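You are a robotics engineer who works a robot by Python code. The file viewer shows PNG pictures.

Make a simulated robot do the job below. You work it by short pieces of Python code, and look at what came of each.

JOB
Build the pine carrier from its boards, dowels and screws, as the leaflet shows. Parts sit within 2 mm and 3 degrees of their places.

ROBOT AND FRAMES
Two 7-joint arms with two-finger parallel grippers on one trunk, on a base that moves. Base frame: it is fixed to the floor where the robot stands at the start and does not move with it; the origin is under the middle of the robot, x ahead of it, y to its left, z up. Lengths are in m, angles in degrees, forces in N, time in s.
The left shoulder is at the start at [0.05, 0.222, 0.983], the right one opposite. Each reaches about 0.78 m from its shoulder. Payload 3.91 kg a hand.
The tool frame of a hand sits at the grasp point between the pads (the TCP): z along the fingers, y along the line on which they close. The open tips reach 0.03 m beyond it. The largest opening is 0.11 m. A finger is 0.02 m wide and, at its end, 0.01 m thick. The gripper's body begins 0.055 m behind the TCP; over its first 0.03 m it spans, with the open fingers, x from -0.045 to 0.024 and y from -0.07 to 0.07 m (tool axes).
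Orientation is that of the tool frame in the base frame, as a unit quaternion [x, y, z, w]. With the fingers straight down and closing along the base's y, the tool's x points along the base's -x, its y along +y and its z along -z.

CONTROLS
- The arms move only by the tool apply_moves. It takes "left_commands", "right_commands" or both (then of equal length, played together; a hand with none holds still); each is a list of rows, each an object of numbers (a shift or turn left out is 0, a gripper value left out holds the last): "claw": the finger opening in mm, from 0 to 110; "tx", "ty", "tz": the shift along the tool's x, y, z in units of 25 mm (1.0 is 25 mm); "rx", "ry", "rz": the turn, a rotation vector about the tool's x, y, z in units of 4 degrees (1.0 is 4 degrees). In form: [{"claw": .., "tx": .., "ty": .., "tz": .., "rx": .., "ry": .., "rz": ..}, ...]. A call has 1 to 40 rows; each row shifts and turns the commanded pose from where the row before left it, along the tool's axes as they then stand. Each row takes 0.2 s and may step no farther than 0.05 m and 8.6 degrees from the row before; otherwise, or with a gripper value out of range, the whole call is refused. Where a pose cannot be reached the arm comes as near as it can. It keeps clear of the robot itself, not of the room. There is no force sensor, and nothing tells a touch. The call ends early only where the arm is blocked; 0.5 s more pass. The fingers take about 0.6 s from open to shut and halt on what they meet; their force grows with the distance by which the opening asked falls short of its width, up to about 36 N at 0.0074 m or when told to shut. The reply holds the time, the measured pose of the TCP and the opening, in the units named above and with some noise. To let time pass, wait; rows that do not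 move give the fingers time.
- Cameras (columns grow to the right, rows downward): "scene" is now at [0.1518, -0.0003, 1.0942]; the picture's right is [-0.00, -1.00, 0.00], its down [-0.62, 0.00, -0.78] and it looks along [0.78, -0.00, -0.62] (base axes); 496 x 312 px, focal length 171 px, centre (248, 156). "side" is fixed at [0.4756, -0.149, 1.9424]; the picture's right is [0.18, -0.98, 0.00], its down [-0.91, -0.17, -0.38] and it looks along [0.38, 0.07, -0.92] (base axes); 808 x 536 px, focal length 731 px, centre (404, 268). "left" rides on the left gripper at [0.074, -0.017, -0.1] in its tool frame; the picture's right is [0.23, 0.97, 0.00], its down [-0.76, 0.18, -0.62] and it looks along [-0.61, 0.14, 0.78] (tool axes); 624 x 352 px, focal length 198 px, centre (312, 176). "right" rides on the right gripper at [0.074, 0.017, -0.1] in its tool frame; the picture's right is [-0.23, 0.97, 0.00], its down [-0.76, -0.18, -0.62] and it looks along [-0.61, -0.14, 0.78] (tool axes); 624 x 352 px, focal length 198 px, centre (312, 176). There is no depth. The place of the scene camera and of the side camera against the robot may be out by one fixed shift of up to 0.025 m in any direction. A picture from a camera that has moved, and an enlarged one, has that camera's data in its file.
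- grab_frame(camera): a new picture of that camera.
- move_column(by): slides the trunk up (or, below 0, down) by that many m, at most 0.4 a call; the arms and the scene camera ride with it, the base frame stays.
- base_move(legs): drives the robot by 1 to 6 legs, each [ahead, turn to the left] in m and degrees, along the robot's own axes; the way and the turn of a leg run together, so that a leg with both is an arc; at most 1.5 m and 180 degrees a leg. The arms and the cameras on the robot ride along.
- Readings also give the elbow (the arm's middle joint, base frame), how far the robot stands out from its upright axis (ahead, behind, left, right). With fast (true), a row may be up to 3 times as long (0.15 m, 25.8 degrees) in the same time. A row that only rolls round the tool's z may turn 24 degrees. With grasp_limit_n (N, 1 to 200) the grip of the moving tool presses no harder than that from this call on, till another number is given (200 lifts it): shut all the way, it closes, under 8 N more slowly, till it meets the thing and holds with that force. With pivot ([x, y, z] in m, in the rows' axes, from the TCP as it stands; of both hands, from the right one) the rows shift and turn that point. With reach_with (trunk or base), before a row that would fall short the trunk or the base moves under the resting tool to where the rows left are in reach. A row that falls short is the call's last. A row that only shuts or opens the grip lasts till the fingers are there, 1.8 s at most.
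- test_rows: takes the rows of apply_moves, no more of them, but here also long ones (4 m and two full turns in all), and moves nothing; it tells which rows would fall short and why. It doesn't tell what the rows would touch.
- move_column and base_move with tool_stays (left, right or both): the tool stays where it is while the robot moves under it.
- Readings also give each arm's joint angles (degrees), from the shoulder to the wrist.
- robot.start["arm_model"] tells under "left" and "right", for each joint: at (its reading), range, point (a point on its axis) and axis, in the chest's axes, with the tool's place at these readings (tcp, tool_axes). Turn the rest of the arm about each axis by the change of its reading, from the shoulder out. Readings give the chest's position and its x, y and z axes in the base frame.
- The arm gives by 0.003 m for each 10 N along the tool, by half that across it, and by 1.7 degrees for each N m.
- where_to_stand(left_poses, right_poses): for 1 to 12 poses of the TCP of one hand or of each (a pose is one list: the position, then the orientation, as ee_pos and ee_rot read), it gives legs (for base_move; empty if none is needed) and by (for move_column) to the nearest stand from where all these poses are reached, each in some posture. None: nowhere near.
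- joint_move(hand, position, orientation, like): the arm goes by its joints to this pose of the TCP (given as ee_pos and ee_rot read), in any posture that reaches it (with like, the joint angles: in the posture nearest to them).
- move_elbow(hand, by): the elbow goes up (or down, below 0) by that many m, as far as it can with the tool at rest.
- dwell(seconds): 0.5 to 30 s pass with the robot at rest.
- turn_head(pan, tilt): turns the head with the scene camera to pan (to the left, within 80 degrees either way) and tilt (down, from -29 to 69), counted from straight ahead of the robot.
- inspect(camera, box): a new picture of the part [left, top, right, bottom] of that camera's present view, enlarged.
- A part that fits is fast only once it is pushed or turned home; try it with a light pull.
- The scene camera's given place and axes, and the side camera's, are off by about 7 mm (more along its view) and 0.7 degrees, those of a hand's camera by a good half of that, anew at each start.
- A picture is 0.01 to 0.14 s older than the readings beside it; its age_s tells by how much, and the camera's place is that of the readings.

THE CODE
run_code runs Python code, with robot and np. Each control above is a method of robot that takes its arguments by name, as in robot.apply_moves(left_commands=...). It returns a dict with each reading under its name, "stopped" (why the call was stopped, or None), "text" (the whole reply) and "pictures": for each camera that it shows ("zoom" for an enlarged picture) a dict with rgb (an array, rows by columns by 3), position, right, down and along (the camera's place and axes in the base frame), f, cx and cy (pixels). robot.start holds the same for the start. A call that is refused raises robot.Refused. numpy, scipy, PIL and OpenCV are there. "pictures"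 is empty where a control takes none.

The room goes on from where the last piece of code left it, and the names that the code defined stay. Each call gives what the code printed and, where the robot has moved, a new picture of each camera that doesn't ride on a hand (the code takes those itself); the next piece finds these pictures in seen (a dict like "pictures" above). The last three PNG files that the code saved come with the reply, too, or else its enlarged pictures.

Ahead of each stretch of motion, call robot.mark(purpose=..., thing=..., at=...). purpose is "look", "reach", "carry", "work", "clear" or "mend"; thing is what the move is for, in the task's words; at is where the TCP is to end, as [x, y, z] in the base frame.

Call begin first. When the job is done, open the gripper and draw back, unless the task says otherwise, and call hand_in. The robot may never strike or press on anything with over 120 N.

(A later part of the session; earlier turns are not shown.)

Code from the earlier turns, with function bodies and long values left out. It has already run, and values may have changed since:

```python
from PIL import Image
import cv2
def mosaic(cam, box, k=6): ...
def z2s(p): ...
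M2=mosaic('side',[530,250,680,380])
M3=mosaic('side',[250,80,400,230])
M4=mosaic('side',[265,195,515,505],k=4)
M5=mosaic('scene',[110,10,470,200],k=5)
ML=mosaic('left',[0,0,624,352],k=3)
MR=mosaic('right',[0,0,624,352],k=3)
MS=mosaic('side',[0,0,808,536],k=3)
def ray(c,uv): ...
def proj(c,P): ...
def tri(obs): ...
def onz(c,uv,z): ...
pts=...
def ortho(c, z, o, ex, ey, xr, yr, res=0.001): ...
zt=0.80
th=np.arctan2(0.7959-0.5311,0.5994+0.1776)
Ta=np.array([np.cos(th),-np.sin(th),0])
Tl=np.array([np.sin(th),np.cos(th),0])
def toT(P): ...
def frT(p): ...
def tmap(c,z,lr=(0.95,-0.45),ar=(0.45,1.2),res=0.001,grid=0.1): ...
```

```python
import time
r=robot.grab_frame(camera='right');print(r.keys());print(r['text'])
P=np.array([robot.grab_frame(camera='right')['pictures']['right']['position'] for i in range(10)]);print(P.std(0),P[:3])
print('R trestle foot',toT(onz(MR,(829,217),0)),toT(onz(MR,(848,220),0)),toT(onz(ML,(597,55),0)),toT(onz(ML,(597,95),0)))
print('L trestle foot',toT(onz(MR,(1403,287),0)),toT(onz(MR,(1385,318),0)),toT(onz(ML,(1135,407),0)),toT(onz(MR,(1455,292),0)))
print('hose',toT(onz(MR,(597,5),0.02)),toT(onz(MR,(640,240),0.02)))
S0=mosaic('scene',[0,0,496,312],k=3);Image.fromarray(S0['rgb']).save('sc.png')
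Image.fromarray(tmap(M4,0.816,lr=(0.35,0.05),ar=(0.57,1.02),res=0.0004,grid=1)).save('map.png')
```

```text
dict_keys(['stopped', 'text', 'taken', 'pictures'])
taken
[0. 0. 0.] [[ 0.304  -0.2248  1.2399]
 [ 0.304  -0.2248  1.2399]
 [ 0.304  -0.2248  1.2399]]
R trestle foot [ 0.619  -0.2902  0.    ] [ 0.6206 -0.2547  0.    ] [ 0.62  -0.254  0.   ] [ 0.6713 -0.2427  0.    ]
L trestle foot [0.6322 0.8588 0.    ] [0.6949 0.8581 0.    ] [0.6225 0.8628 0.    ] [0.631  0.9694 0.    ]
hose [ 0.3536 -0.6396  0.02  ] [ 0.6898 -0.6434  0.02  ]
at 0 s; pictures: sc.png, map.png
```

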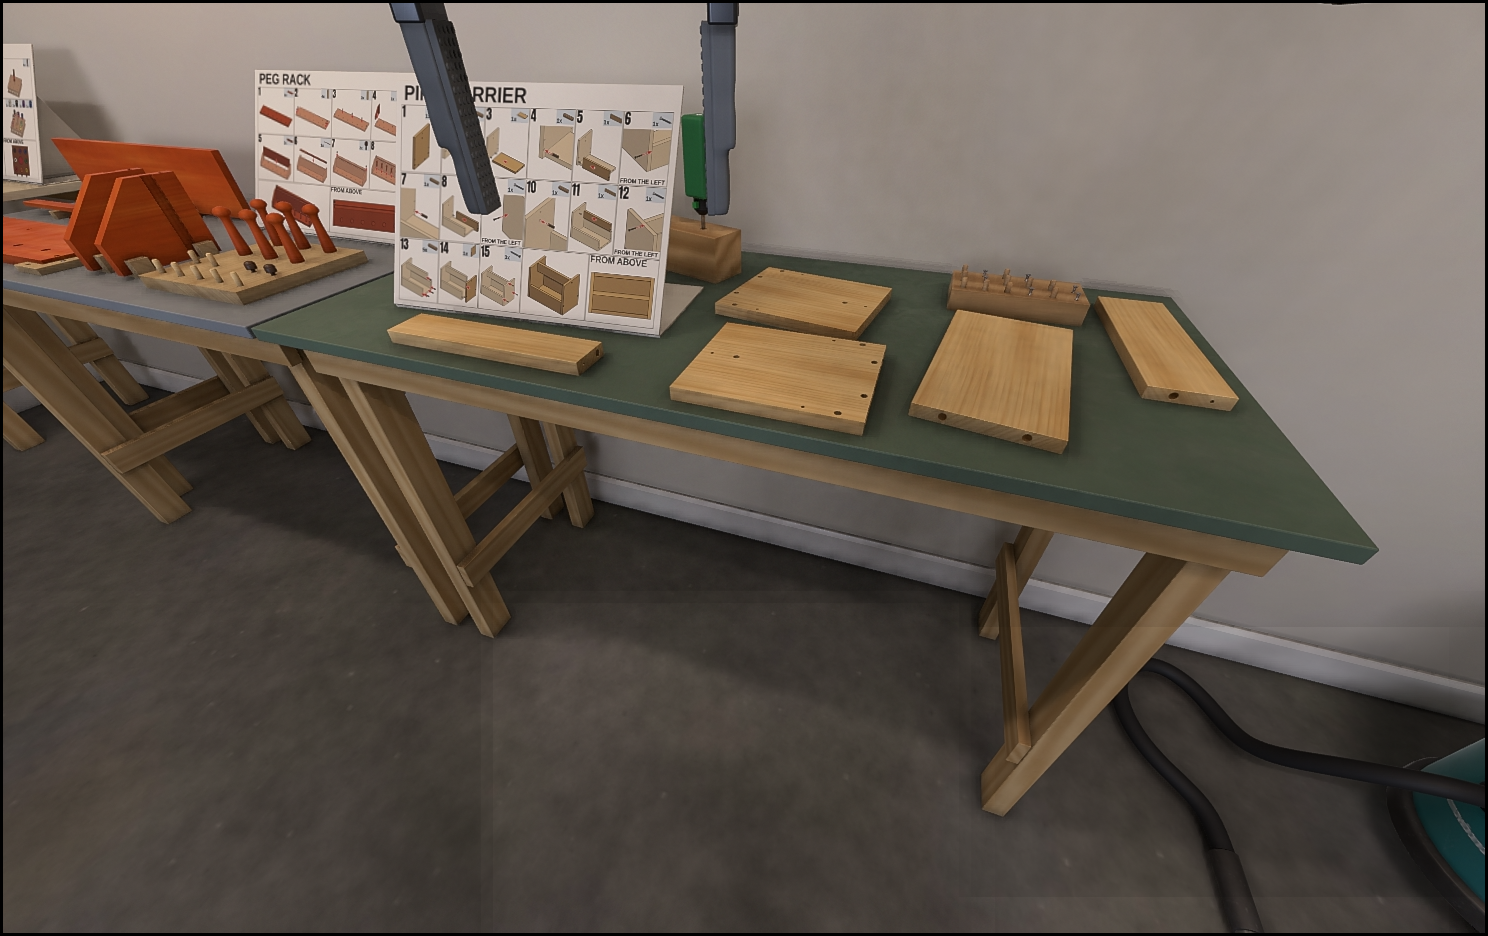

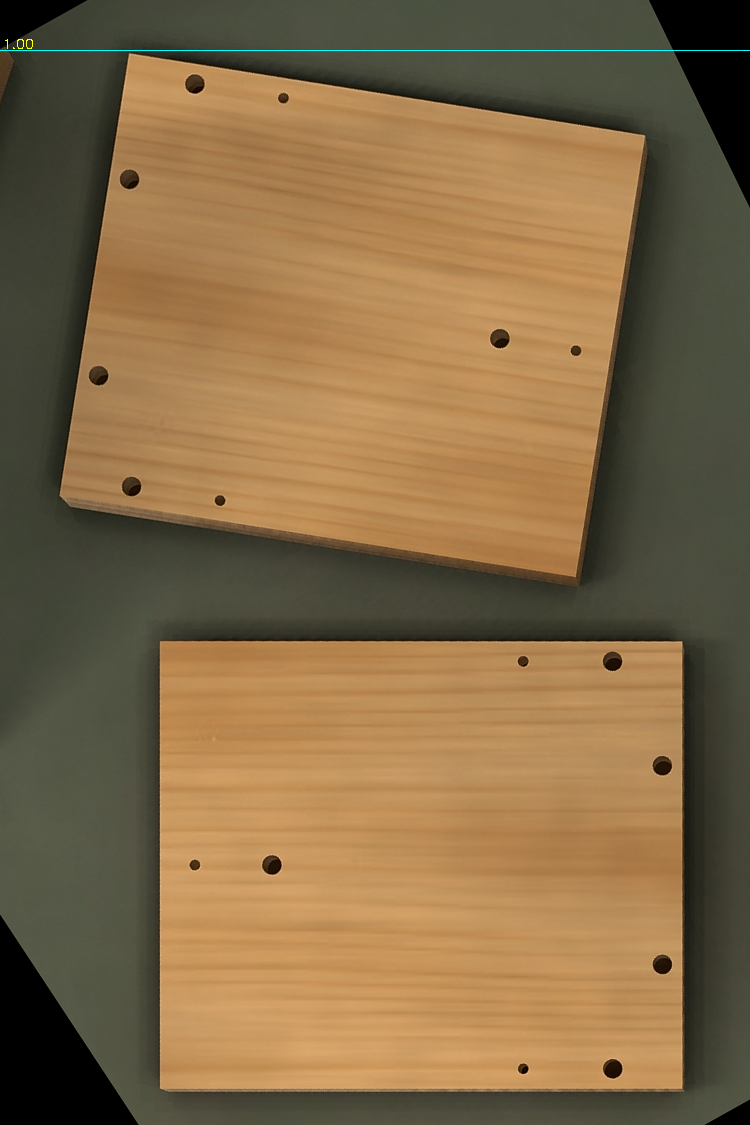

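```python
lib=r'''
import numpy as np, cv2
from PIL import Image
from scipy.spatial.transform import Rotation as Rot, Slerp
from scipy.optimize import least_squares
AM=robot.start['arm_model']
RT=np.stack([Ta,Tl,[0,0,1.]],1)   # table axes -> base
def T4(R,p):
    T=np.eye(4);T[:3,:3]=R;T[:3,3]=p;return T
def inv(T): return T4(T[:3,:3].T,-T[:3,:3].T@T[:3,3])
WT=T4(RT,[0,0,0]); TW=inv(WT)
def unit(v): v=np.asarray(v,float);return v/np.linalg.norm(v)
def rv(v): return Rot.from_rotvec(np.radians(v)).as_matrix()
def Rz(d): return rv([0,0,d])
def Rzx(z,x):
    z=unit(z);x=np.asarray(x,float);x=unit(x-z*(x@z));return np.stack([x,np.cross(z,x),z],1)
def down(yaw=0): return Rz(yaw)@np.diag([-1.,1,-1])
def fk(h,q,pts=False):
    m=AM[h];R=np.eye(3);t=np.zeros(3);P=[];A=[]
    for i in range(7):
        p=np.array(m['point'][i]);a=unit(m['axis'][i])
        P.append(R@p+t);A.append(R@a)
        Ri=cv2.Rodrigues(a*np.radians(q[i]-m['at'][i]))[0]
        t=t+R@(p-Ri@p);R=R@Ri
    T=T4(R@np.array(m['tool_axes']).T,R@np.array(m['tcp'])+t)
    return (T,np.array(P),np.array(A)) if pts else T
def ik(h,T,q0,it=80,pull=0.15):
    rg=np.array(AM[h]['range']);q=np.array(q0,float);mid=rg.mean(1);hw=(rg[:,1]-rg[:,0])/2
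    for k in range(it):
        F,P,A=fk(h,q,True)
        e=np.r_[T[:3,3]-F[:3,3],0.3*cv2.Rodrigues(T[:3,:3]@F[:3,:3].T)[0].ravel()]
        J=np.r_[np.cross(A,F[:3,3]-P).T,0.3*A.T]
        Ji=J.T@np.linalg.inv(J@J.T+1e-4*np.eye(6))
        u=(q-mid)/hw
        dq=Ji@e+(np.eye(7)-Ji@J)@(-pull*u**5*(k<it-10))
        s=np.abs(dq).max()
        if s>0.3:dq*=0.3/s
        q=np.clip(q+np.degrees(dq),rg[:,0],rg[:,1])
    return q,np.linalg.norm(e)
def chestT(a0,l0,yaw,z): return T4(Rz(yaw),[a0,l0,z])
def ik_all(h,T,C,n=12,seed=0):
    rg=np.array(AM[h]['range']);rs=np.random.RandomState(seed);out=[]
    for i in range(n):
        q,e=ik(h,inv(C)@T,rs.uniform(rg[:,0]*0.8,rg[:,1]*0.8))
        if e<1e-3 and not any(np.abs(q-o[0]).max()<25 for o in out):
            F,P,A=fk(h,q,True);out.append((q,np.minimum(q-rg[:,0],rg[:,1]-q).min(),C[:3,:3]@P[3]+C[:3,3]))
    return sorted(out,key=lambda o:-o[1])
'''
open('lib1.py','w').write(lib);exec(lib)
for h in ['left','right']:
    F,P,A=fk(h,robot.start[h+' joint angles'] if h+' joint angles' in robot.start else robot.start[h+'_joint angles'],True);print(F[:3,3],np.linalg.norm(P[3]-P[1]),np.linalg.norm(P[5]-P[3]))
    print(fk(h,[0,0,0,0,0,0,0],True)[:2])
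def show(nm,h,T,C):
    print(nm)
    for q,m,e in ik_all(h,T,C)[:3]: print('   ',q.round(),round(m),e.round(3))
C=chestT(0.39,0.12,0,1.2)
show('dowel near',"right",T4(down(0),[0.962,-0.01,0.866]),C)
show('dowel far',"right",T4(down(0),[1.022,-0.07,0.866]),C)
show('A hole',"right",T4(down(0),[0.634,0.085,0.85]),C)
show('top hole',"right",T4(down(0),[0.634,0.085,1.15]),C)
show('driver',"left",T4(down(-20),[0.985,0.405,1.0]),C)
show('drive',"left",T4(down(-20),[0.7,0.1,1.33]),C)
```

```text
[0.4591 0.0784 0.0796] 0.2983319787721158 0.2886982154977123
(array([[-1.    , -0.    ,  0.    ,  0.0502],
       [-0.    ,  1.    ,  0.    ,  0.2222],
       [-0.    ,  0.    , -1.    , -0.7757],
       [ 0.    ,  0.    ,  0.    ,  1.    ]]), array([[ 0.05  ,  0.1578,  0.    ],
       [ 0.05  ,  0.2222,  0.    ],
       [ 0.05  ,  0.2223, -0.0893],
       [ 0.07  ,  0.2223, -0.2977],
       [ 0.0501,  0.2222, -0.3898],
       [ 0.0501,  0.2222, -0.5857],
       [ 0.0501,  0.2222, -0.6407]]))
[ 0.3777 -0.242   0.157 ] 0.29832795618048047 0.28862447952297793
(array([[-1.    , -0.    , -0.0001,  0.05  ],
       [-0.    ,  1.    , -0.0001, -0.2221],
       [ 0.0001, -0.0001, -1.    , -0.7756],
       [ 0.    ,  0.    ,  0.    ,  1.    ]]), array([[ 0.05  , -0.1578,  0.    ],
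       [ 0.05  , -0.2222,  0.    ],
       [ 0.05  , -0.2221, -0.0893],
       [ 0.07  , -0.2221, -0.2977],
       [ 0.0501, -0.2222, -0.3898],
       [ 0.05  , -0.2221, -0.5856],
       [ 0.05  , -0.2221, -0.6406]]))
dowel near
    [  77.   14.  -96.   49.  -94.   75. -144.] 28 [ 0.725 -0.157  1.132]
    [ 62.  11. -58.  49.  52. -90.  30.] 25 [ 0.705 -0.141  1.069]
    [  50.   -7.   -7.   49.    1. -100.   10.] 15 [ 0.679 -0.061  1.027]
dowel far
A hole
    [ 56.  23. -95. 123.  54. -92. 101.] 21 [ 0.672 -0.201  1.041]
    [  73.   19. -111.  123. -118.   78.  -70.] 21 [ 0.713 -0.183  1.111]
top hole
    [118.  23. -83. 126. 121. -89. 104.] 18 [ 0.688 -0.199  1.335]
    [125.  23. -89. 126. -55.  84. -79.] 18 [ 0.672 -0.201  1.36 ]
driver
    [ 84.  30. -78.  49.  80. -93.  -2.] 22 [0.706 0.476 1.177]
    [ 82. -17.  74.  49. -75. -96. -51.] 6 [0.729 0.274 1.167]
    [ 88. -18.  88.  49.  92.  90. 128.] 5 [0.729 0.271 1.191]
drive
    [ 139.    8.  -88.   79.  -42.  106. -121.] 9 [0.633 0.365 1.426]
at 0 s; pictures: none, as the robot has not moved
```

```python
robot.mark(purpose='reach',thing='dowels',at=[0.377,-0.243,1.33])
r1=robot.move_column(by=0.19)
print(r1['text'])
r2=robot.turn_head(pan=0,tilt=62)
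print(r2['text'])
for k,v in r2['pictures'].items(): print(k,{a:b for a,b in v.items() if a!='rgb'})
for h in ['left','right']:
    v=robot.grab_frame(camera=h)['pictures'][h];print(h,{a:b for a,b in v.items() if a!='rgb'})
S1=mosaic('scene',[0,0,496,312],k=3);Image.fromarray(S1['rgb']).save('sc.png')
```

```text
clock: 2.9
left_ee_pos: [0.4578, 0.0775, 1.2511]
left_ee_rot: [-0.001, 1.0, -0.001, 0.0]
left_gripper_width: 0.1099
left_joint angles: [118.2, 16.2, -80.9, 67.1, 110.2, -115.2, 57.8]
left_elbow: [0.3043, 0.2859, 1.3125]
right_ee_pos: [0.3795, -0.242, 1.3298]
right_ee_rot: [-0.001, 1.0, 0.0, 0.0]
right_gripper_width: 0.1102
right_joint angles: [-18.4, 146.7, 47.6, 78.9, -38.1, 108.7, -148.1]
right_elbow: [0.1445, -0.3737, 1.4123]
trunk travel left (down, up): [-0.415, 0.067]
robot x, y, heading: [0.0025, -0.0002, -0.0]
stands out: [0.506, 0.293, 0.354, 0.448]
chest position: [-0.0001, -0.0001, 1.1735]
chest axes: [[1.0, 0.0, -0.0001], [0.0, 1.0, 0.0], [0.0001, 0.0, 1.0]]
head pan, tilt: [-0.1, 38.6]
clock: 4.2
left_ee_pos: [0.4586, 0.0776, 1.2514]
left_ee_rot: [0.0, 1.0, -0.001, 0.0]
left_gripper_width: 0.1099
left_joint angles: [118.2, 16.1, -80.8, 67.0, 110.2, -115.2, 57.7]
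left_elbow: [0.3043, 0.2859, 1.3125]
right_ee_pos: [0.3795, -0.2418, 1.3302]
right_ee_rot: [-0.001, 1.0, 0.0, 0.0]
right_gripper_width: 0.1102
right_joint angles: [-18.4, 146.7, 47.7, 78.8, -38.1, 108.8, -148.1]
right_elbow: [0.1445, -0.3737, 1.4123]
trunk travel left (down, up): [-0.415, 0.067]
robot x, y, heading: [0.0025, -0.0002, -0.0]
stands out: [0.506, 0.293, 0.354, 0.448]
chest position: [-0.0002, -0.0001, 1.1735]
chest axes: [[1.0, 0.0, 0.0], [0.0, 1.0, 0.0], [0.0, 0.0, 1.0]]
head pan, tilt: [0.1, 62.0]
left {'position': array([0.3845, 0.063 , 1.3525]), 'right': array([-0.2266,  0.974 , -0.0006]), 'down': array([0.7626, 0.1778, 0.6219]), 'along': array([ 0.6059,  0.1405, -0.7831]), 'f': 198.4, 'cx': 312.0, 'cy': 176.0, 'age_s': 0.117}
right {'position': array([ 0.304 , -0.2246,  1.4298]), 'right': array([ 0.2271,  0.9738, -0.0005]), 'down': array([ 0.7618, -0.1773,  0.6231]), 'along': array([ 0.6067, -0.1418, -0.7822]), 'f': 198.4, 'cx': 312.0, 'cy': 176.0, 'age_s': 0.109}
at 4 s; pictures: scene, side, sc.png
```

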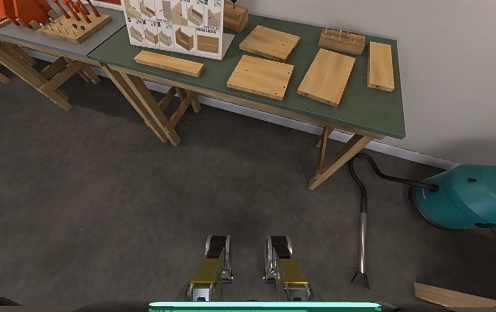

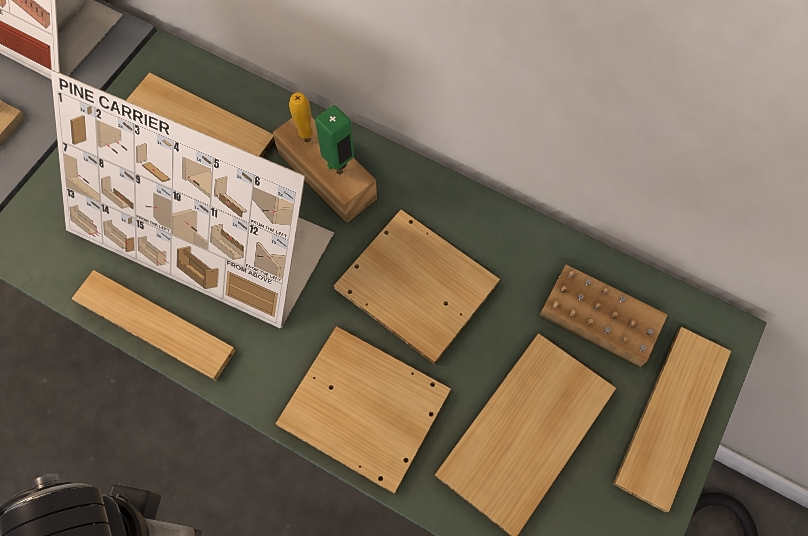

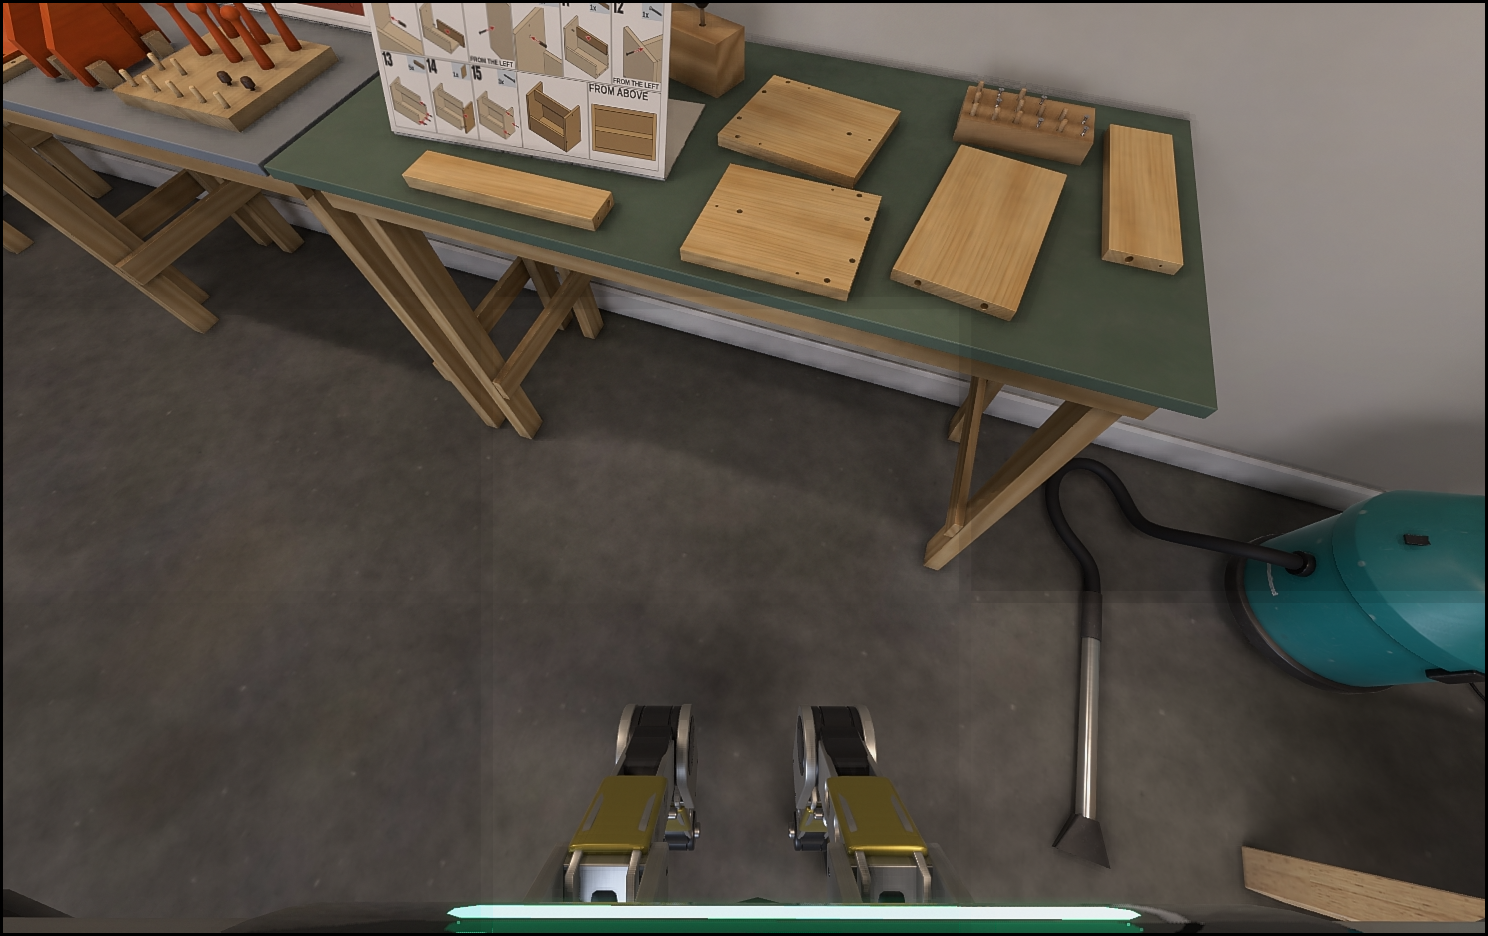

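```python
LOG=[]
def snap(cam,box=None,k=None):
    if box is None: c=robot.grab_frame(camera=cam)['pictures'][cam]
    else: c=robot.inspect(camera=cam,box=list(map(float,box)))['pictures']['zoom']
    return c
S1L=mosaic('left',[0,0,624,260],k=3);S1R=mosaic('right',[0,0,624,260],k=3)
robot.mark(purpose='reach',thing='dowels',at=frT([0.78,-0.17,1.33]).tolist())
r=robot.base_move(legs=[[0.395,-18.8]])
print(r['text'])
print(toT(np.array(r['chest position'])))
```

```text
clock: 7.3
left_ee_pos: [0.8476, -0.1385, 1.2538]
left_ee_rot: [0.163, 0.987, 0.001, 0.0]
left_gripper_width: 0.1099
left_joint angles: [118.3, 16.0, -80.8, 66.8, 110.2, -115.3, 57.6]
left_elbow: [0.7692, 0.108, 1.3138]
right_ee_pos: [0.6676, -0.4161, 1.3303]
right_ee_rot: [0.164, 0.986, -0.001, 0.0]
right_gripper_width: 0.1102
right_joint angles: [-18.4, 146.7, 47.6, 78.8, -38.1, 108.8, -148.2]
right_elbow: [0.4054, -0.4603, 1.4116]
trunk travel left (down, up): [-0.415, 0.068]
robot x, y, heading: [0.3868, -0.067, -18.9]
stands out: [0.506, 0.293, 0.353, 0.448]
chest position: [0.3883, -0.0643, 1.1734]
chest axes: [[0.9463, -0.3233, -0.0001], [0.3233, 0.9463, 0.0], [0.0001, 0.0, 1.0]]
head pan, tilt: [0.1, 62.0]
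[0.3883 0.0644 1.1734]
at 7 s; pictures: scene, side, 174_zoom.png, 175_zoom.png, 176_zoom.png
```

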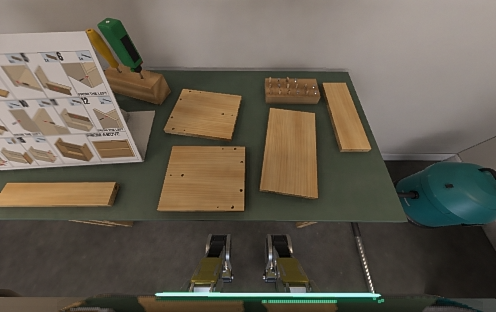

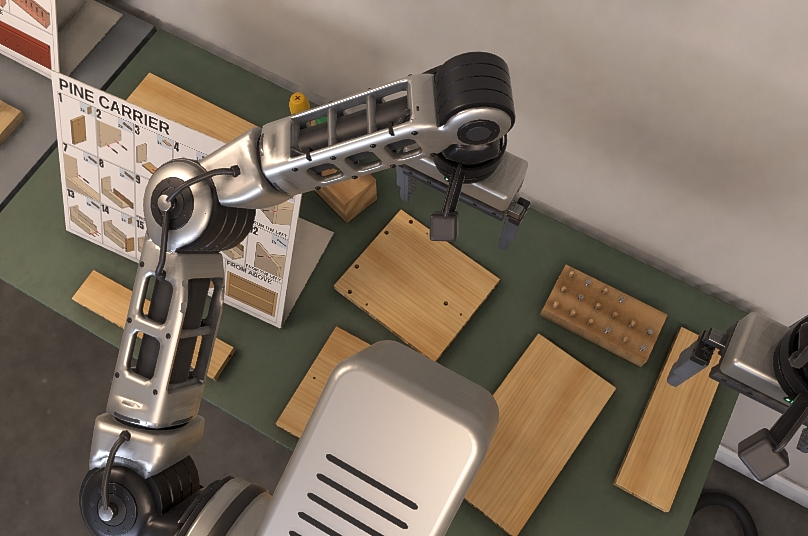

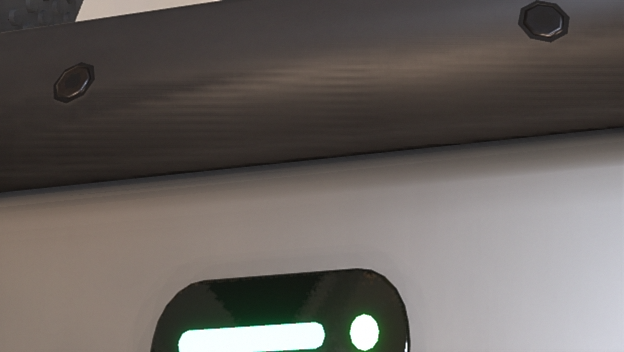

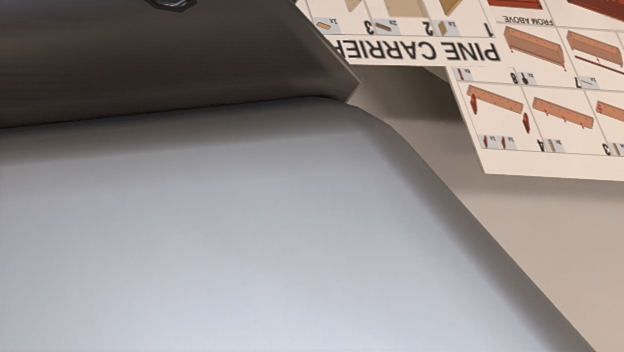

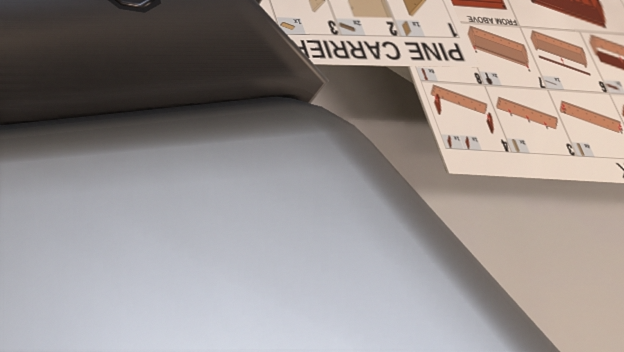

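```python
lib=r'''
from scipy.ndimage import map_coordinates, gaussian_filter, gaussian_filter1d
SZ={'left':(624,352),'right':(624,352),'scene':(496,312),'side':(808,536)}
def camT(c):
    R=np.stack([c['right'],c['down'],c['along']],1);U,_,V=np.linalg.svd(R);return TW@T4(U@V,c['position'])
DC=globals().get('DC',{k:np.zeros(6) for k in SZ})
def d6(x): return T4(cv2.Rodrigues(np.asarray(x[3:6],float))[0],x[:3])
class Pic:
    def __init__(s,cam,c):
        s.cam=cam;s.T0=camT(c);s.f=c['f'];s.cx=c['cx'];s.cy=c['cy'];s.rgb=c['rgb'];s.fix=None
    @property
    def T(s): return s.fix if s.fix is not None else s.T0@d6(DC[s.cam])
    def p(s,P):
        T=s.T;d=(np.asarray(P,float)-T[:3,3])@T[:3,:3]
        return np.stack([s.cx+s.f*d[...,0]/d[...,2],s.cy+s.f*d[...,1]/d[...,2]],-1)
    def n(s,uv): return np.array([(uv[0]-s.cx)/s.f,(uv[1]-s.cy)/s.f])
    def ray(s,uv): return unit(s.T[:3,:3]@np.r_[s.n(uv),1])
    def onp(s,uv,P0,n=(0,0,1)):
        d=s.ray(uv);o=s.T[:3,3];n=np.asarray(n,float);return o+d*((np.asarray(P0)-o)@n)/(d@n)
    def onz(s,uv,z): return s.onp(uv,[0,0,z])
    def samp(s,P):
        uv=(s.p(P)-0.5).astype(np.float32);return cv2.remap(s.rgb,uv[...,0],uv[...,1],cv2.INTER_CUBIC)
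    def rect(s,P0,ex,ey,hw,hh,res):
        xs=np.arange(-hw,hw,res)+res/2;ys=np.arange(hh,-hh,-res)-res/2;X,Y=np.meshgrid(xs,ys)
        return s.samp(np.asarray(P0)+X[...,None]*np.asarray(ex,float)+Y[...,None]*np.asarray(ey,float))
def grab(cam): return Pic(cam,robot.grab_frame(camera=cam)['pictures'][cam])
def mos(cam,box=None,k=6):
    base=robot.grab_frame(camera=cam)['pictures'][cam];W,H=SZ[cam]
    if box is None: box=[0,0,W,H if cam in('scene','side') else 270]
    l,t,rr,b=[int(round(v)) for v in box];l=max(l,0);t=max(t,0);rr=min(rr,W);b=min(b,H)
    out=np.zeros((int((b-t)*k),int((rr-l)*k),3),np.float32);wt=np.zeros(out.shape[:2],np.float32)
    w=W/k;h=H/k;ov=4
    nx=max(1,int(np.ceil((rr-l-ov)/(w-ov)-1e-6)));ny=max(1,int(np.ceil((b-t-ov)/(h-ov)-1e-6)))
    xs=np.linspace(l,rr-w,nx) if nx>1 else [(l+rr-w)/2];ys=np.linspace(t,b-h,ny) if ny>1 else [(t+b-h)/2]
    m0=np.minimum.outer(np.minimum(np.arange(H),np.arange(H)[::-1]),np.minimum(np.arange(W),np.arange(W)[::-1])).clip(0,12).astype(np.float32)+0.01
    for y in ys:
        for x in xs:
            x0=float(np.clip(x,0,W-w));y0=float(np.clip(y,0,H-h))
            z=robot.inspect(camera=cam,box=[x0,y0,x0+w,y0+h])['pictures']['zoom'];s=z['f']/base['f'];g=k/s
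            A=np.array([[g,0,k*(base['cx']-l)-g*z['cx']+0.5*g-0.5],[0,g,k*(base['cy']-t)-g*z['cy']+0.5*g-0.5]])
            x1=int(max(0,A[0,2]-2));y1=int(max(0,A[1,2]-2));x2=int(min(out.shape[1],A[0,2]+g*W+3));y2=int(min(out.shape[0],A[1,2]+g*H+3))
            A[0,2]-=x1;A[1,2]-=y1
            im=cv2.warpAffine(z['rgb'].astype(np.float32),A,(x2-x1,y2-y1),flags=cv2.INTER_CUBIC,borderMode=cv2.BORDER_REPLICATE)
            m=cv2.warpAffine(m0,A,(x2-x1,y2-y1));out[y1:y2,x1:x2]+=im*m[...,None];wt[y1:y2,x1:x2]+=m
    d=dict(base);d['rgb']=np.clip(out/np.maximum(wt,1e-6)[...,None],0,255).astype(np.uint8);d['f']=base['f']*k;d['cx']=(base['cx']-l)*k;d['cy']=(base['cy']-t)*k
    return Pic(cam,d)
def look(cam,P,m=25,k=6):
    uv=grab(cam).p(np.atleast_2d(P));return mos(cam,[uv[:,0].min()-m,uv[:,1].min()-m,uv[:,0].max()+m,uv[:,1].max()+m],k)
def old(cam,c): return Pic(cam,c)
def save(im,name,s=1):
    if isinstance(im,Pic): im=im.rgb
    if s!=1: im=cv2.resize(im,None,fx=s,fy=s,interpolation=cv2.INTER_AREA if s<1 else cv2.INTER_CUBIC)
    Image.fromarray(im).save(name+'.png')
def basis(n):
    n=unit(n);ex=np.cross([1.,0,0],n) if abs(n[0])<0.9 else np.cross([0,0,1.],n);ex=unit(ex);return ex,np.cross(n,ex)
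def circle(pic,P,r,n=(0,0,1),search=0.005,dark=True,ch=0):
    # centre of a circular rim of radius r near P on its plane; gives point, radius, share of inliers, patch
    ex,ey=basis(n);P=np.asarray(P,float);res=r/20;hw=search+r*1.8
    uv=pic.p(P)
    if not(5<uv[0]<pic.rgb.shape[1]-5 and 5<uv[1]<pic.rgb.shape[0]-5) or (P-pic.T[:3,3])@pic.T[:3,2]<0: return None
    im=pic.rect(P,ex,ey,hw,hw,res);g=np.log(im[...,ch].astype(np.float32)+20)*(1 if dark else -1);N=g.shape[0]
    Y,X=np.mgrid[-30:31,-30:31];rr=np.hypot(X,Y);K=((rr>21)&(rr<27)).astype(np.float32);K/=K.sum();K2=((rr<19)&(rr>10)).astype(np.float32);K-=K2/K2.sum()
    sc=cv2.filter2D(g,-1,K);Y,X=np.mgrid[:N,:N];sc[np.hypot(X-N/2,Y-N/2)*res>search]=-9
    cy,cx=np.unravel_index(sc.argmax(),sc.shape);c=np.array([cx,cy],float);R=20.;gs=gaussian_filter(g,1.0)
    an=np.linspace(0,2*np.pi,72,endpoint=False);D=np.stack([np.cos(an),np.sin(an)],1)
    lin=gaussian_filter(im[...,ch].astype(np.float32),1.0)*(1 if dark else -1)
    for it in range(3):
        ts=np.arange(-5,5.01,0.25)*(1 if it==0 else 0.7)+R;pt=c+D[:,None]*ts[None,:,None]
        pr=map_coordinates(lin,[pt[...,1],pt[...,0]],order=1);d=np.clip(np.gradient(pr,axis=1),0,None)
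        w=np.clip(d-0.6*d.max(1,keepdims=True),0,None);t=(w*ts).sum(1)/(w.sum(1)+1e-9);E=c+D*t[:,None]
        s=least_squares(lambda x:np.hypot(*(E-x[:2]).T)-x[2],np.r_[c,R],loss='cauchy',f_scale=0.4);c=s.x[:2];R=s.x[2]
        if not 10<R<30: return None
    q=(np.abs(s.fun)<0.8).mean()
    im=im.copy()
    for e in E[::3]: cv2.circle(im,(int(round(e[0])),int(round(e[1]))),0,(0,255,0),1)
    return P+ex*((c[0]+0.5)*res-hw)+ey*(hw-(c[1]+0.5)*res),R*res,q,im,sc.max()
def tiles(ims,name,w=10,sz=120):
    ims=[cv2.resize(i,(sz,sz)) for i in ims];ims+=[np.zeros((sz,sz,3),np.uint8)]*(-len(ims)%w)
    save(np.vstack([np.hstack(ims[i:i+w]) for i in range(0,len(ims),w)]),name)
# holes of an end board: (h, w, radius); board frame x=h, y=w, z out of the inner face
EH={'b+':(.008,.04,.004),'b-':(.008,-.04,.004),'s+':(.028,.082,.004),'s-':(.028,-.082,.004),'hd':(.165,0,.004),'ss+':(.064,.082,.0022),'ss-':(.064,-.082,.0022),'hs':(.196,0,.0022)}
def hp(T,k): return T[:3,:3]@np.array([EH[k][0],EH[k][1],0])+T[:3,3]
def ap(T,P): return np.asarray(P,float)@T[:3,:3].T+T[:3,3]
'''
open('lib2.py','w').write(lib);exec(lib)
t0=time.time()
V2s=mos('scene',[60,10,400,230]);print(time.time()-t0)
V2l=mos('left');V2r=mos('right');print(time.time()-t0)
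save(V2s,'a',0.9);save(V2l,'b',0.45);save(V2r,'c',0.45)
```

```text
12.841186046600342
62.952401638031006
at 7 s; pictures: a.png, b.png, c.png
```

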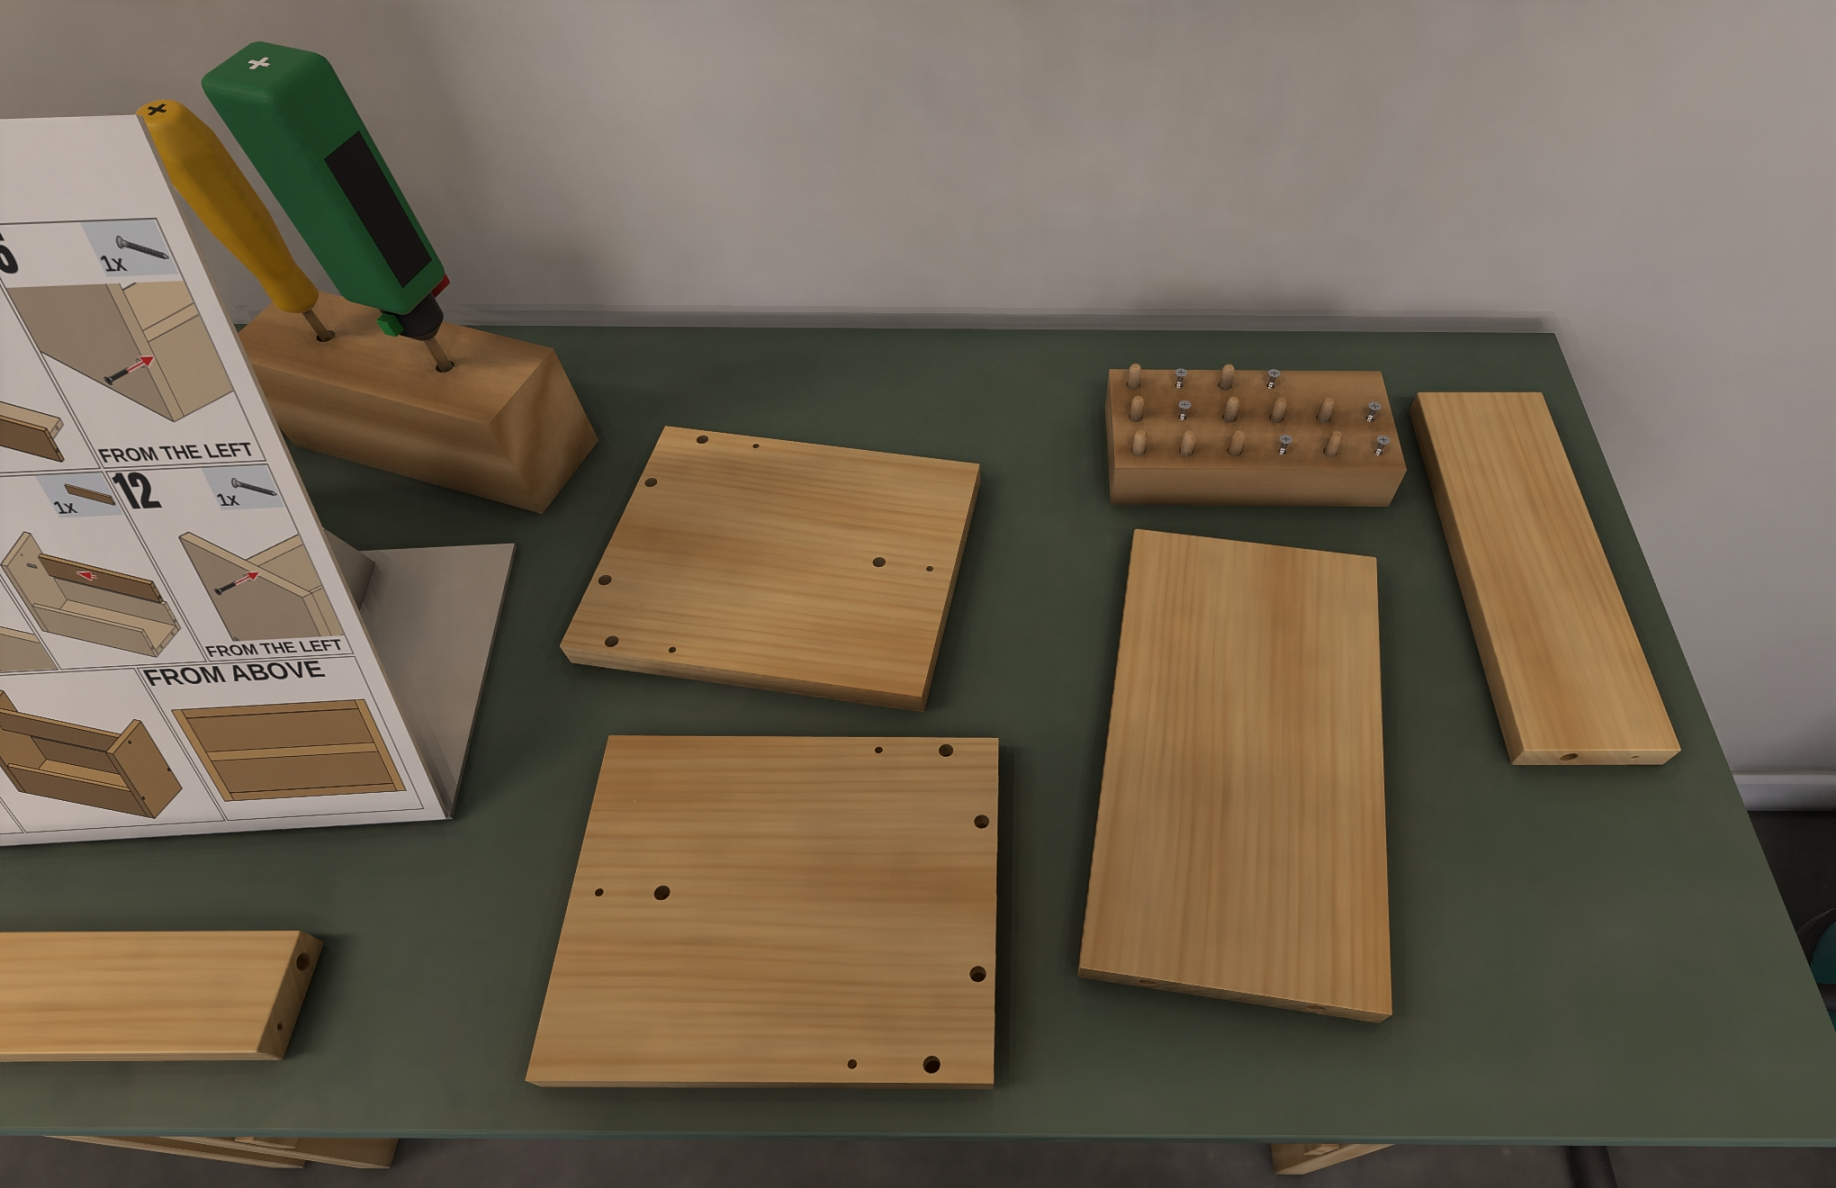

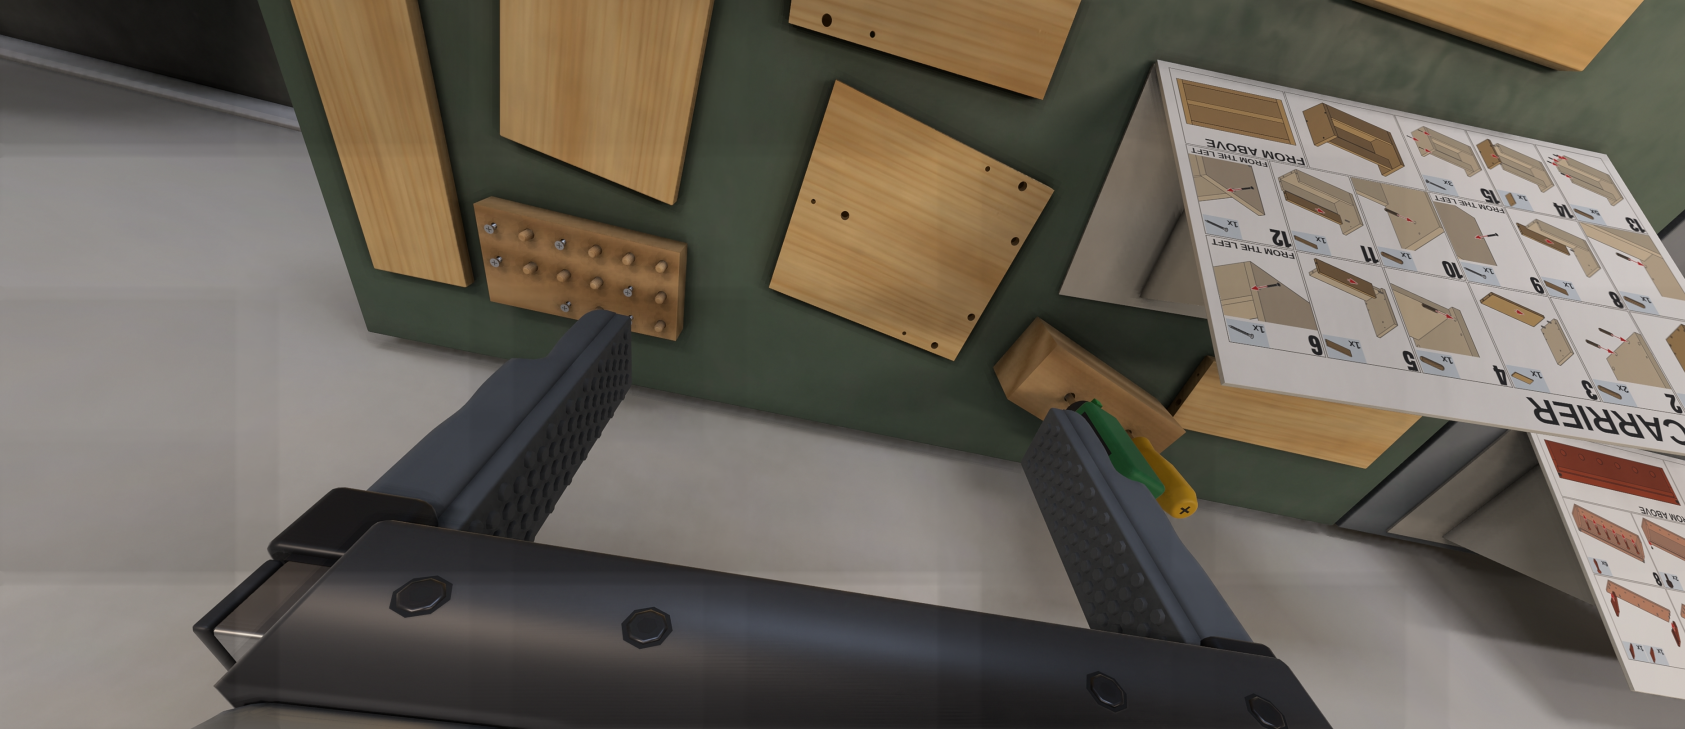

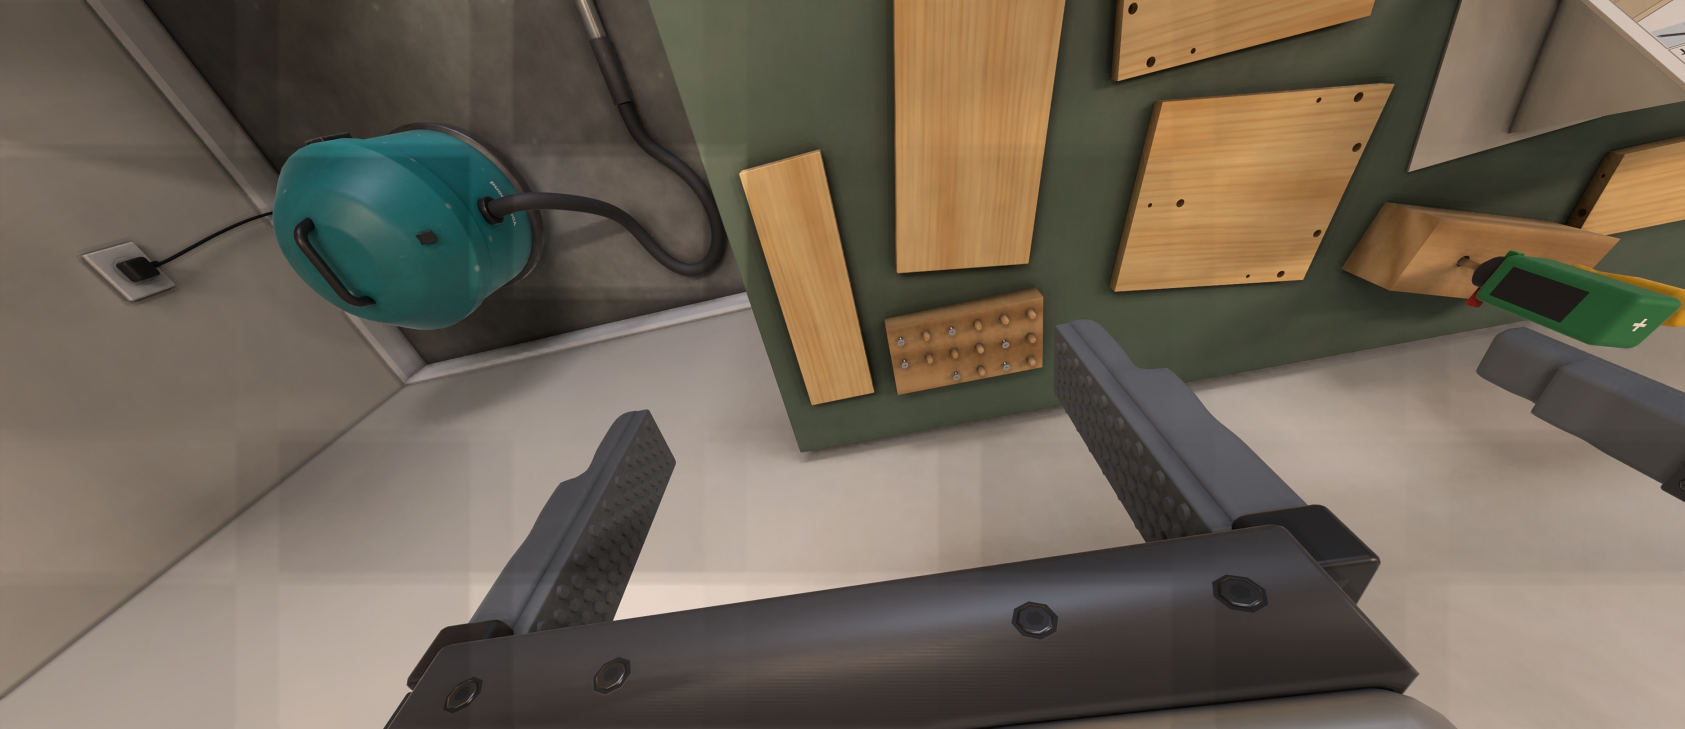

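```python
TA=T4(Rz(90),[0.6745,0.077,0.816]); TB=T4(Rz(-99),[0.909,0.312,0.816])
LM={}
for nm,T in [('A',TA),('B',TB)]:
    for k in EH: LM[nm+k]=hp(T,k)
OBS=[]   # (view id, cam, T0, landmark, normalised uv, sigma)
def detect(vid,pic,names=None,search=0.008,ims=None,minq=0.7):
    n=0
    for k in (names or [k for k in LM if k[0] in 'AB' and k[1:] in EH]):
        r=EH[k[1:]][2];o=circle(pic,LM[k],r,search=search)
        if o is None: continue
        ok=o[2]>minq and abs(o[1]/r-1)<0.2 and o[4]>0.25
        if ok:
            OBS.append((vid,pic.cam,pic.T0,k,pic.n(pic.p(o[0])),0.35/pic.f));n+=1
            if ims is not None: ims.append(o[3]);rad.append((k[1:],o[1]))
    return n
VIEWS={'s0':old('side',M4),'c0':old('scene',M5),'c1':old('scene',S1),'l0':old('left',ML),'r0':old('right',MR),'l1':old('left',S1L),'r1':old('right',S1R),'c2':V2s,'l2':V2l,'r2':V2r}
ims=[];rad=[]
for k,v in VIEWS.items(): print(k,detect(k,v,search=0.012,ims=ims))
tiles(ims,'a',w=14,sz=110)
lib=r'''
def bundle(OBS,sp=0.0003,sr=0.0006,plane=True,verbose=True):
    names=sorted({o[3] for o in OBS});vids=sorted({o[0] for o in OBS});cams=list(SZ)
    ni={k:i for i,k in enumerate(names)};vi={k:i for i,k in enumerate(vids)}
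    vc={o[0]:(o[1],o[2]) for o in OBS}
    li=np.array([ni[o[3]] for o in OBS]);oi=np.array([vi[o[0]] for o in OBS]);uv=np.array([o[4] for o in OBS]);sg=np.array([o[5] for o in OBS])
    pl=np.array([i for k,i in ni.items() if k[0] in 'AB' and k[1:] in EH])
    x0=np.r_[np.concatenate([DC[c] for c in cams]),np.zeros(6*len(vids)),np.concatenate([LM[k] for k in names])]
    pri=np.concatenate([np.r_[[0.003]*3,[0.006]*3] if c in('left','right') else np.r_[[0.012]*3,[0.012]*3] for c in cams])
    def f(x):
        dc=x[:24].reshape(4,6);dv=x[24:24+6*len(vids)].reshape(-1,6);L=x[24+6*len(vids):].reshape(-1,3)
        Ts=np.array([vc[v][1]@d6(dv[i])@d6(dc[cams.index(vc[v][0])]) for i,v in enumerate(vids)])
        d=np.einsum('nij,ni->nj',Ts[oi,:3,:3],L[li]-Ts[oi,:3,3])
        e=(d[:,:2]/d[:,2:]-uv)/sg[:,None]
        e=e/(1+(e**2).sum(1,keepdims=True)/9)**0.25
        return np.r_[e.ravel(),x[:24]/pri,(dv/np.r_[[sp]*3,[sr]*3]).ravel(),(L[pl,2]-L[pl,2].mean())/0.00005]
    s=least_squares(f,x0,x_scale=0.001);x=s.x;C=np.linalg.inv(s.jac.T@s.jac);sd=np.sqrt(np.diag(C))
    for i,c in enumerate(cams):
        DC[c]=x[6*i:6*i+6]
        if verbose: print(c,(DC[c][:3]*1e3).round(2),np.degrees(DC[c][3:]).round(3),'sd',(sd[6*i:6*i+3]*1e3).round(2),np.degrees(sd[6*i+3:6*i+6]).round(3))
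    L=x[24+6*len(vids):].reshape(-1,3)
    for k in names: LM[k]=L[ni[k]]
    e=np.hypot(*s.fun[:2*len(OBS)].reshape(-1,2).T);dv=x[24:24+6*len(vids)].reshape(-1,6)
    if verbose:
        for v in vids: print(v,(oi==vi[v]).sum(),'rms %.2f'%np.sqrt((e[oi==vi[v]]**2).mean()),(dv[vi[v],:3]*1e3).round(2),np.degrees(dv[vi[v],3:]).round(3))
        print('plane z',L[pl,2].mean(),'sd',sd[24+6*len(vids)+3*pl[0]:][:3])
    return e,{v:dv[vi[v]] for v in vids}
'''
open('lib3.py','w').write(lib);exec(lib)
e,dv=bundle(OBS)
print([(o[0],o[3],round(x,1)) for o,x in zip(OBS,e) if x>2.5])
for k in LM: print(k,LM[k])
```

```text
s0 16
c0 12
c1 9
l0 3
r0 5
l1 13
r1 11
c2 16
l2 10
r2 8
left [-2.39 -6.92  9.15] [-0.037 -0.2   -0.069] sd [2.05 1.58 1.25] [0.078 0.092 0.072]
right [-3.98 -7.4   4.3 ] [-0.065  0.174 -0.225] sd [1.65 1.47 1.24] [0.065 0.084 0.082]
scene [-5.45 -2.97 10.4 ] [-0.496  0.178 -0.132] sd [1.99 1.53 1.28] [0.046 0.071 0.07 ]
side [-0.84 -5.91  1.57] [-0.17   0.172  0.181] sd [3.48 3.2  1.74] [0.138 0.156 0.092]
c0 12 rms 0.78 [-0.13 -0.36  0.33] [0.01  0.004 0.003]
c1 9 rms 0.26 [-0.   -0.13 -0.05] [ 0.021  0.    -0.006]
c2 16 rms 0.29 [ 0.13  0.49 -0.28] [-0.032 -0.003  0.003]
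l0 3 rms 0.82 [-0.06 -0.52 -0.01] [ 0.057 -0.009  0.013]
l1 13 rms 0.34 [ 0.13  0.16 -0.03] [-0.025  0.022 -0.021]
l2 10 rms 0.39 [-0.1   0.29  0.13] [-0.033 -0.015  0.008]
r0 5 rms 0.21 [-0.19 -0.1   0.06] [ 0.011 -0.026 -0.006]
r1 11 rms 0.23 [-0.03  0.   -0.06] [-0.007  0.002  0.003]
r2 8 rms 0.22 [0.18 0.02 0.04] [-0.005  0.026  0.001]
s0 16 rms 0.24 [-0. -0.  0.] [-0.  0.  0.]
plane z 0.8066865834644745 sd [0.0013 0.002  0.0014]
[]
Ab+ [0.6387 0.0858 0.8067]
Ab- [0.7188 0.0855 0.8067]
As+ [0.5967 0.106  0.8067]
As- [0.7609 0.1054 0.8067]
Ahd [0.6794 0.2431 0.8067]
Ass+ [0.5968 0.1421 0.8067]
Ass- [0.7611 0.1415 0.8067]
Ahs [0.6795 0.2742 0.8067]
Bb+ [0.9558 0.2992 0.8067]
Bb- [0.8767 0.312  0.8067]
Bs+ [0.9941 0.2727 0.8067]
Bs- [0.832  0.2989 0.8067]
Bhd [0.8912 0.1503 0.8067]
Bss+ [0.9884 0.2371 0.8067]
Bss- [0.8263 0.2633 0.8067]
Bhs [0.8862 0.1196 0.8067]
at 7 s; pictures: a.png
```

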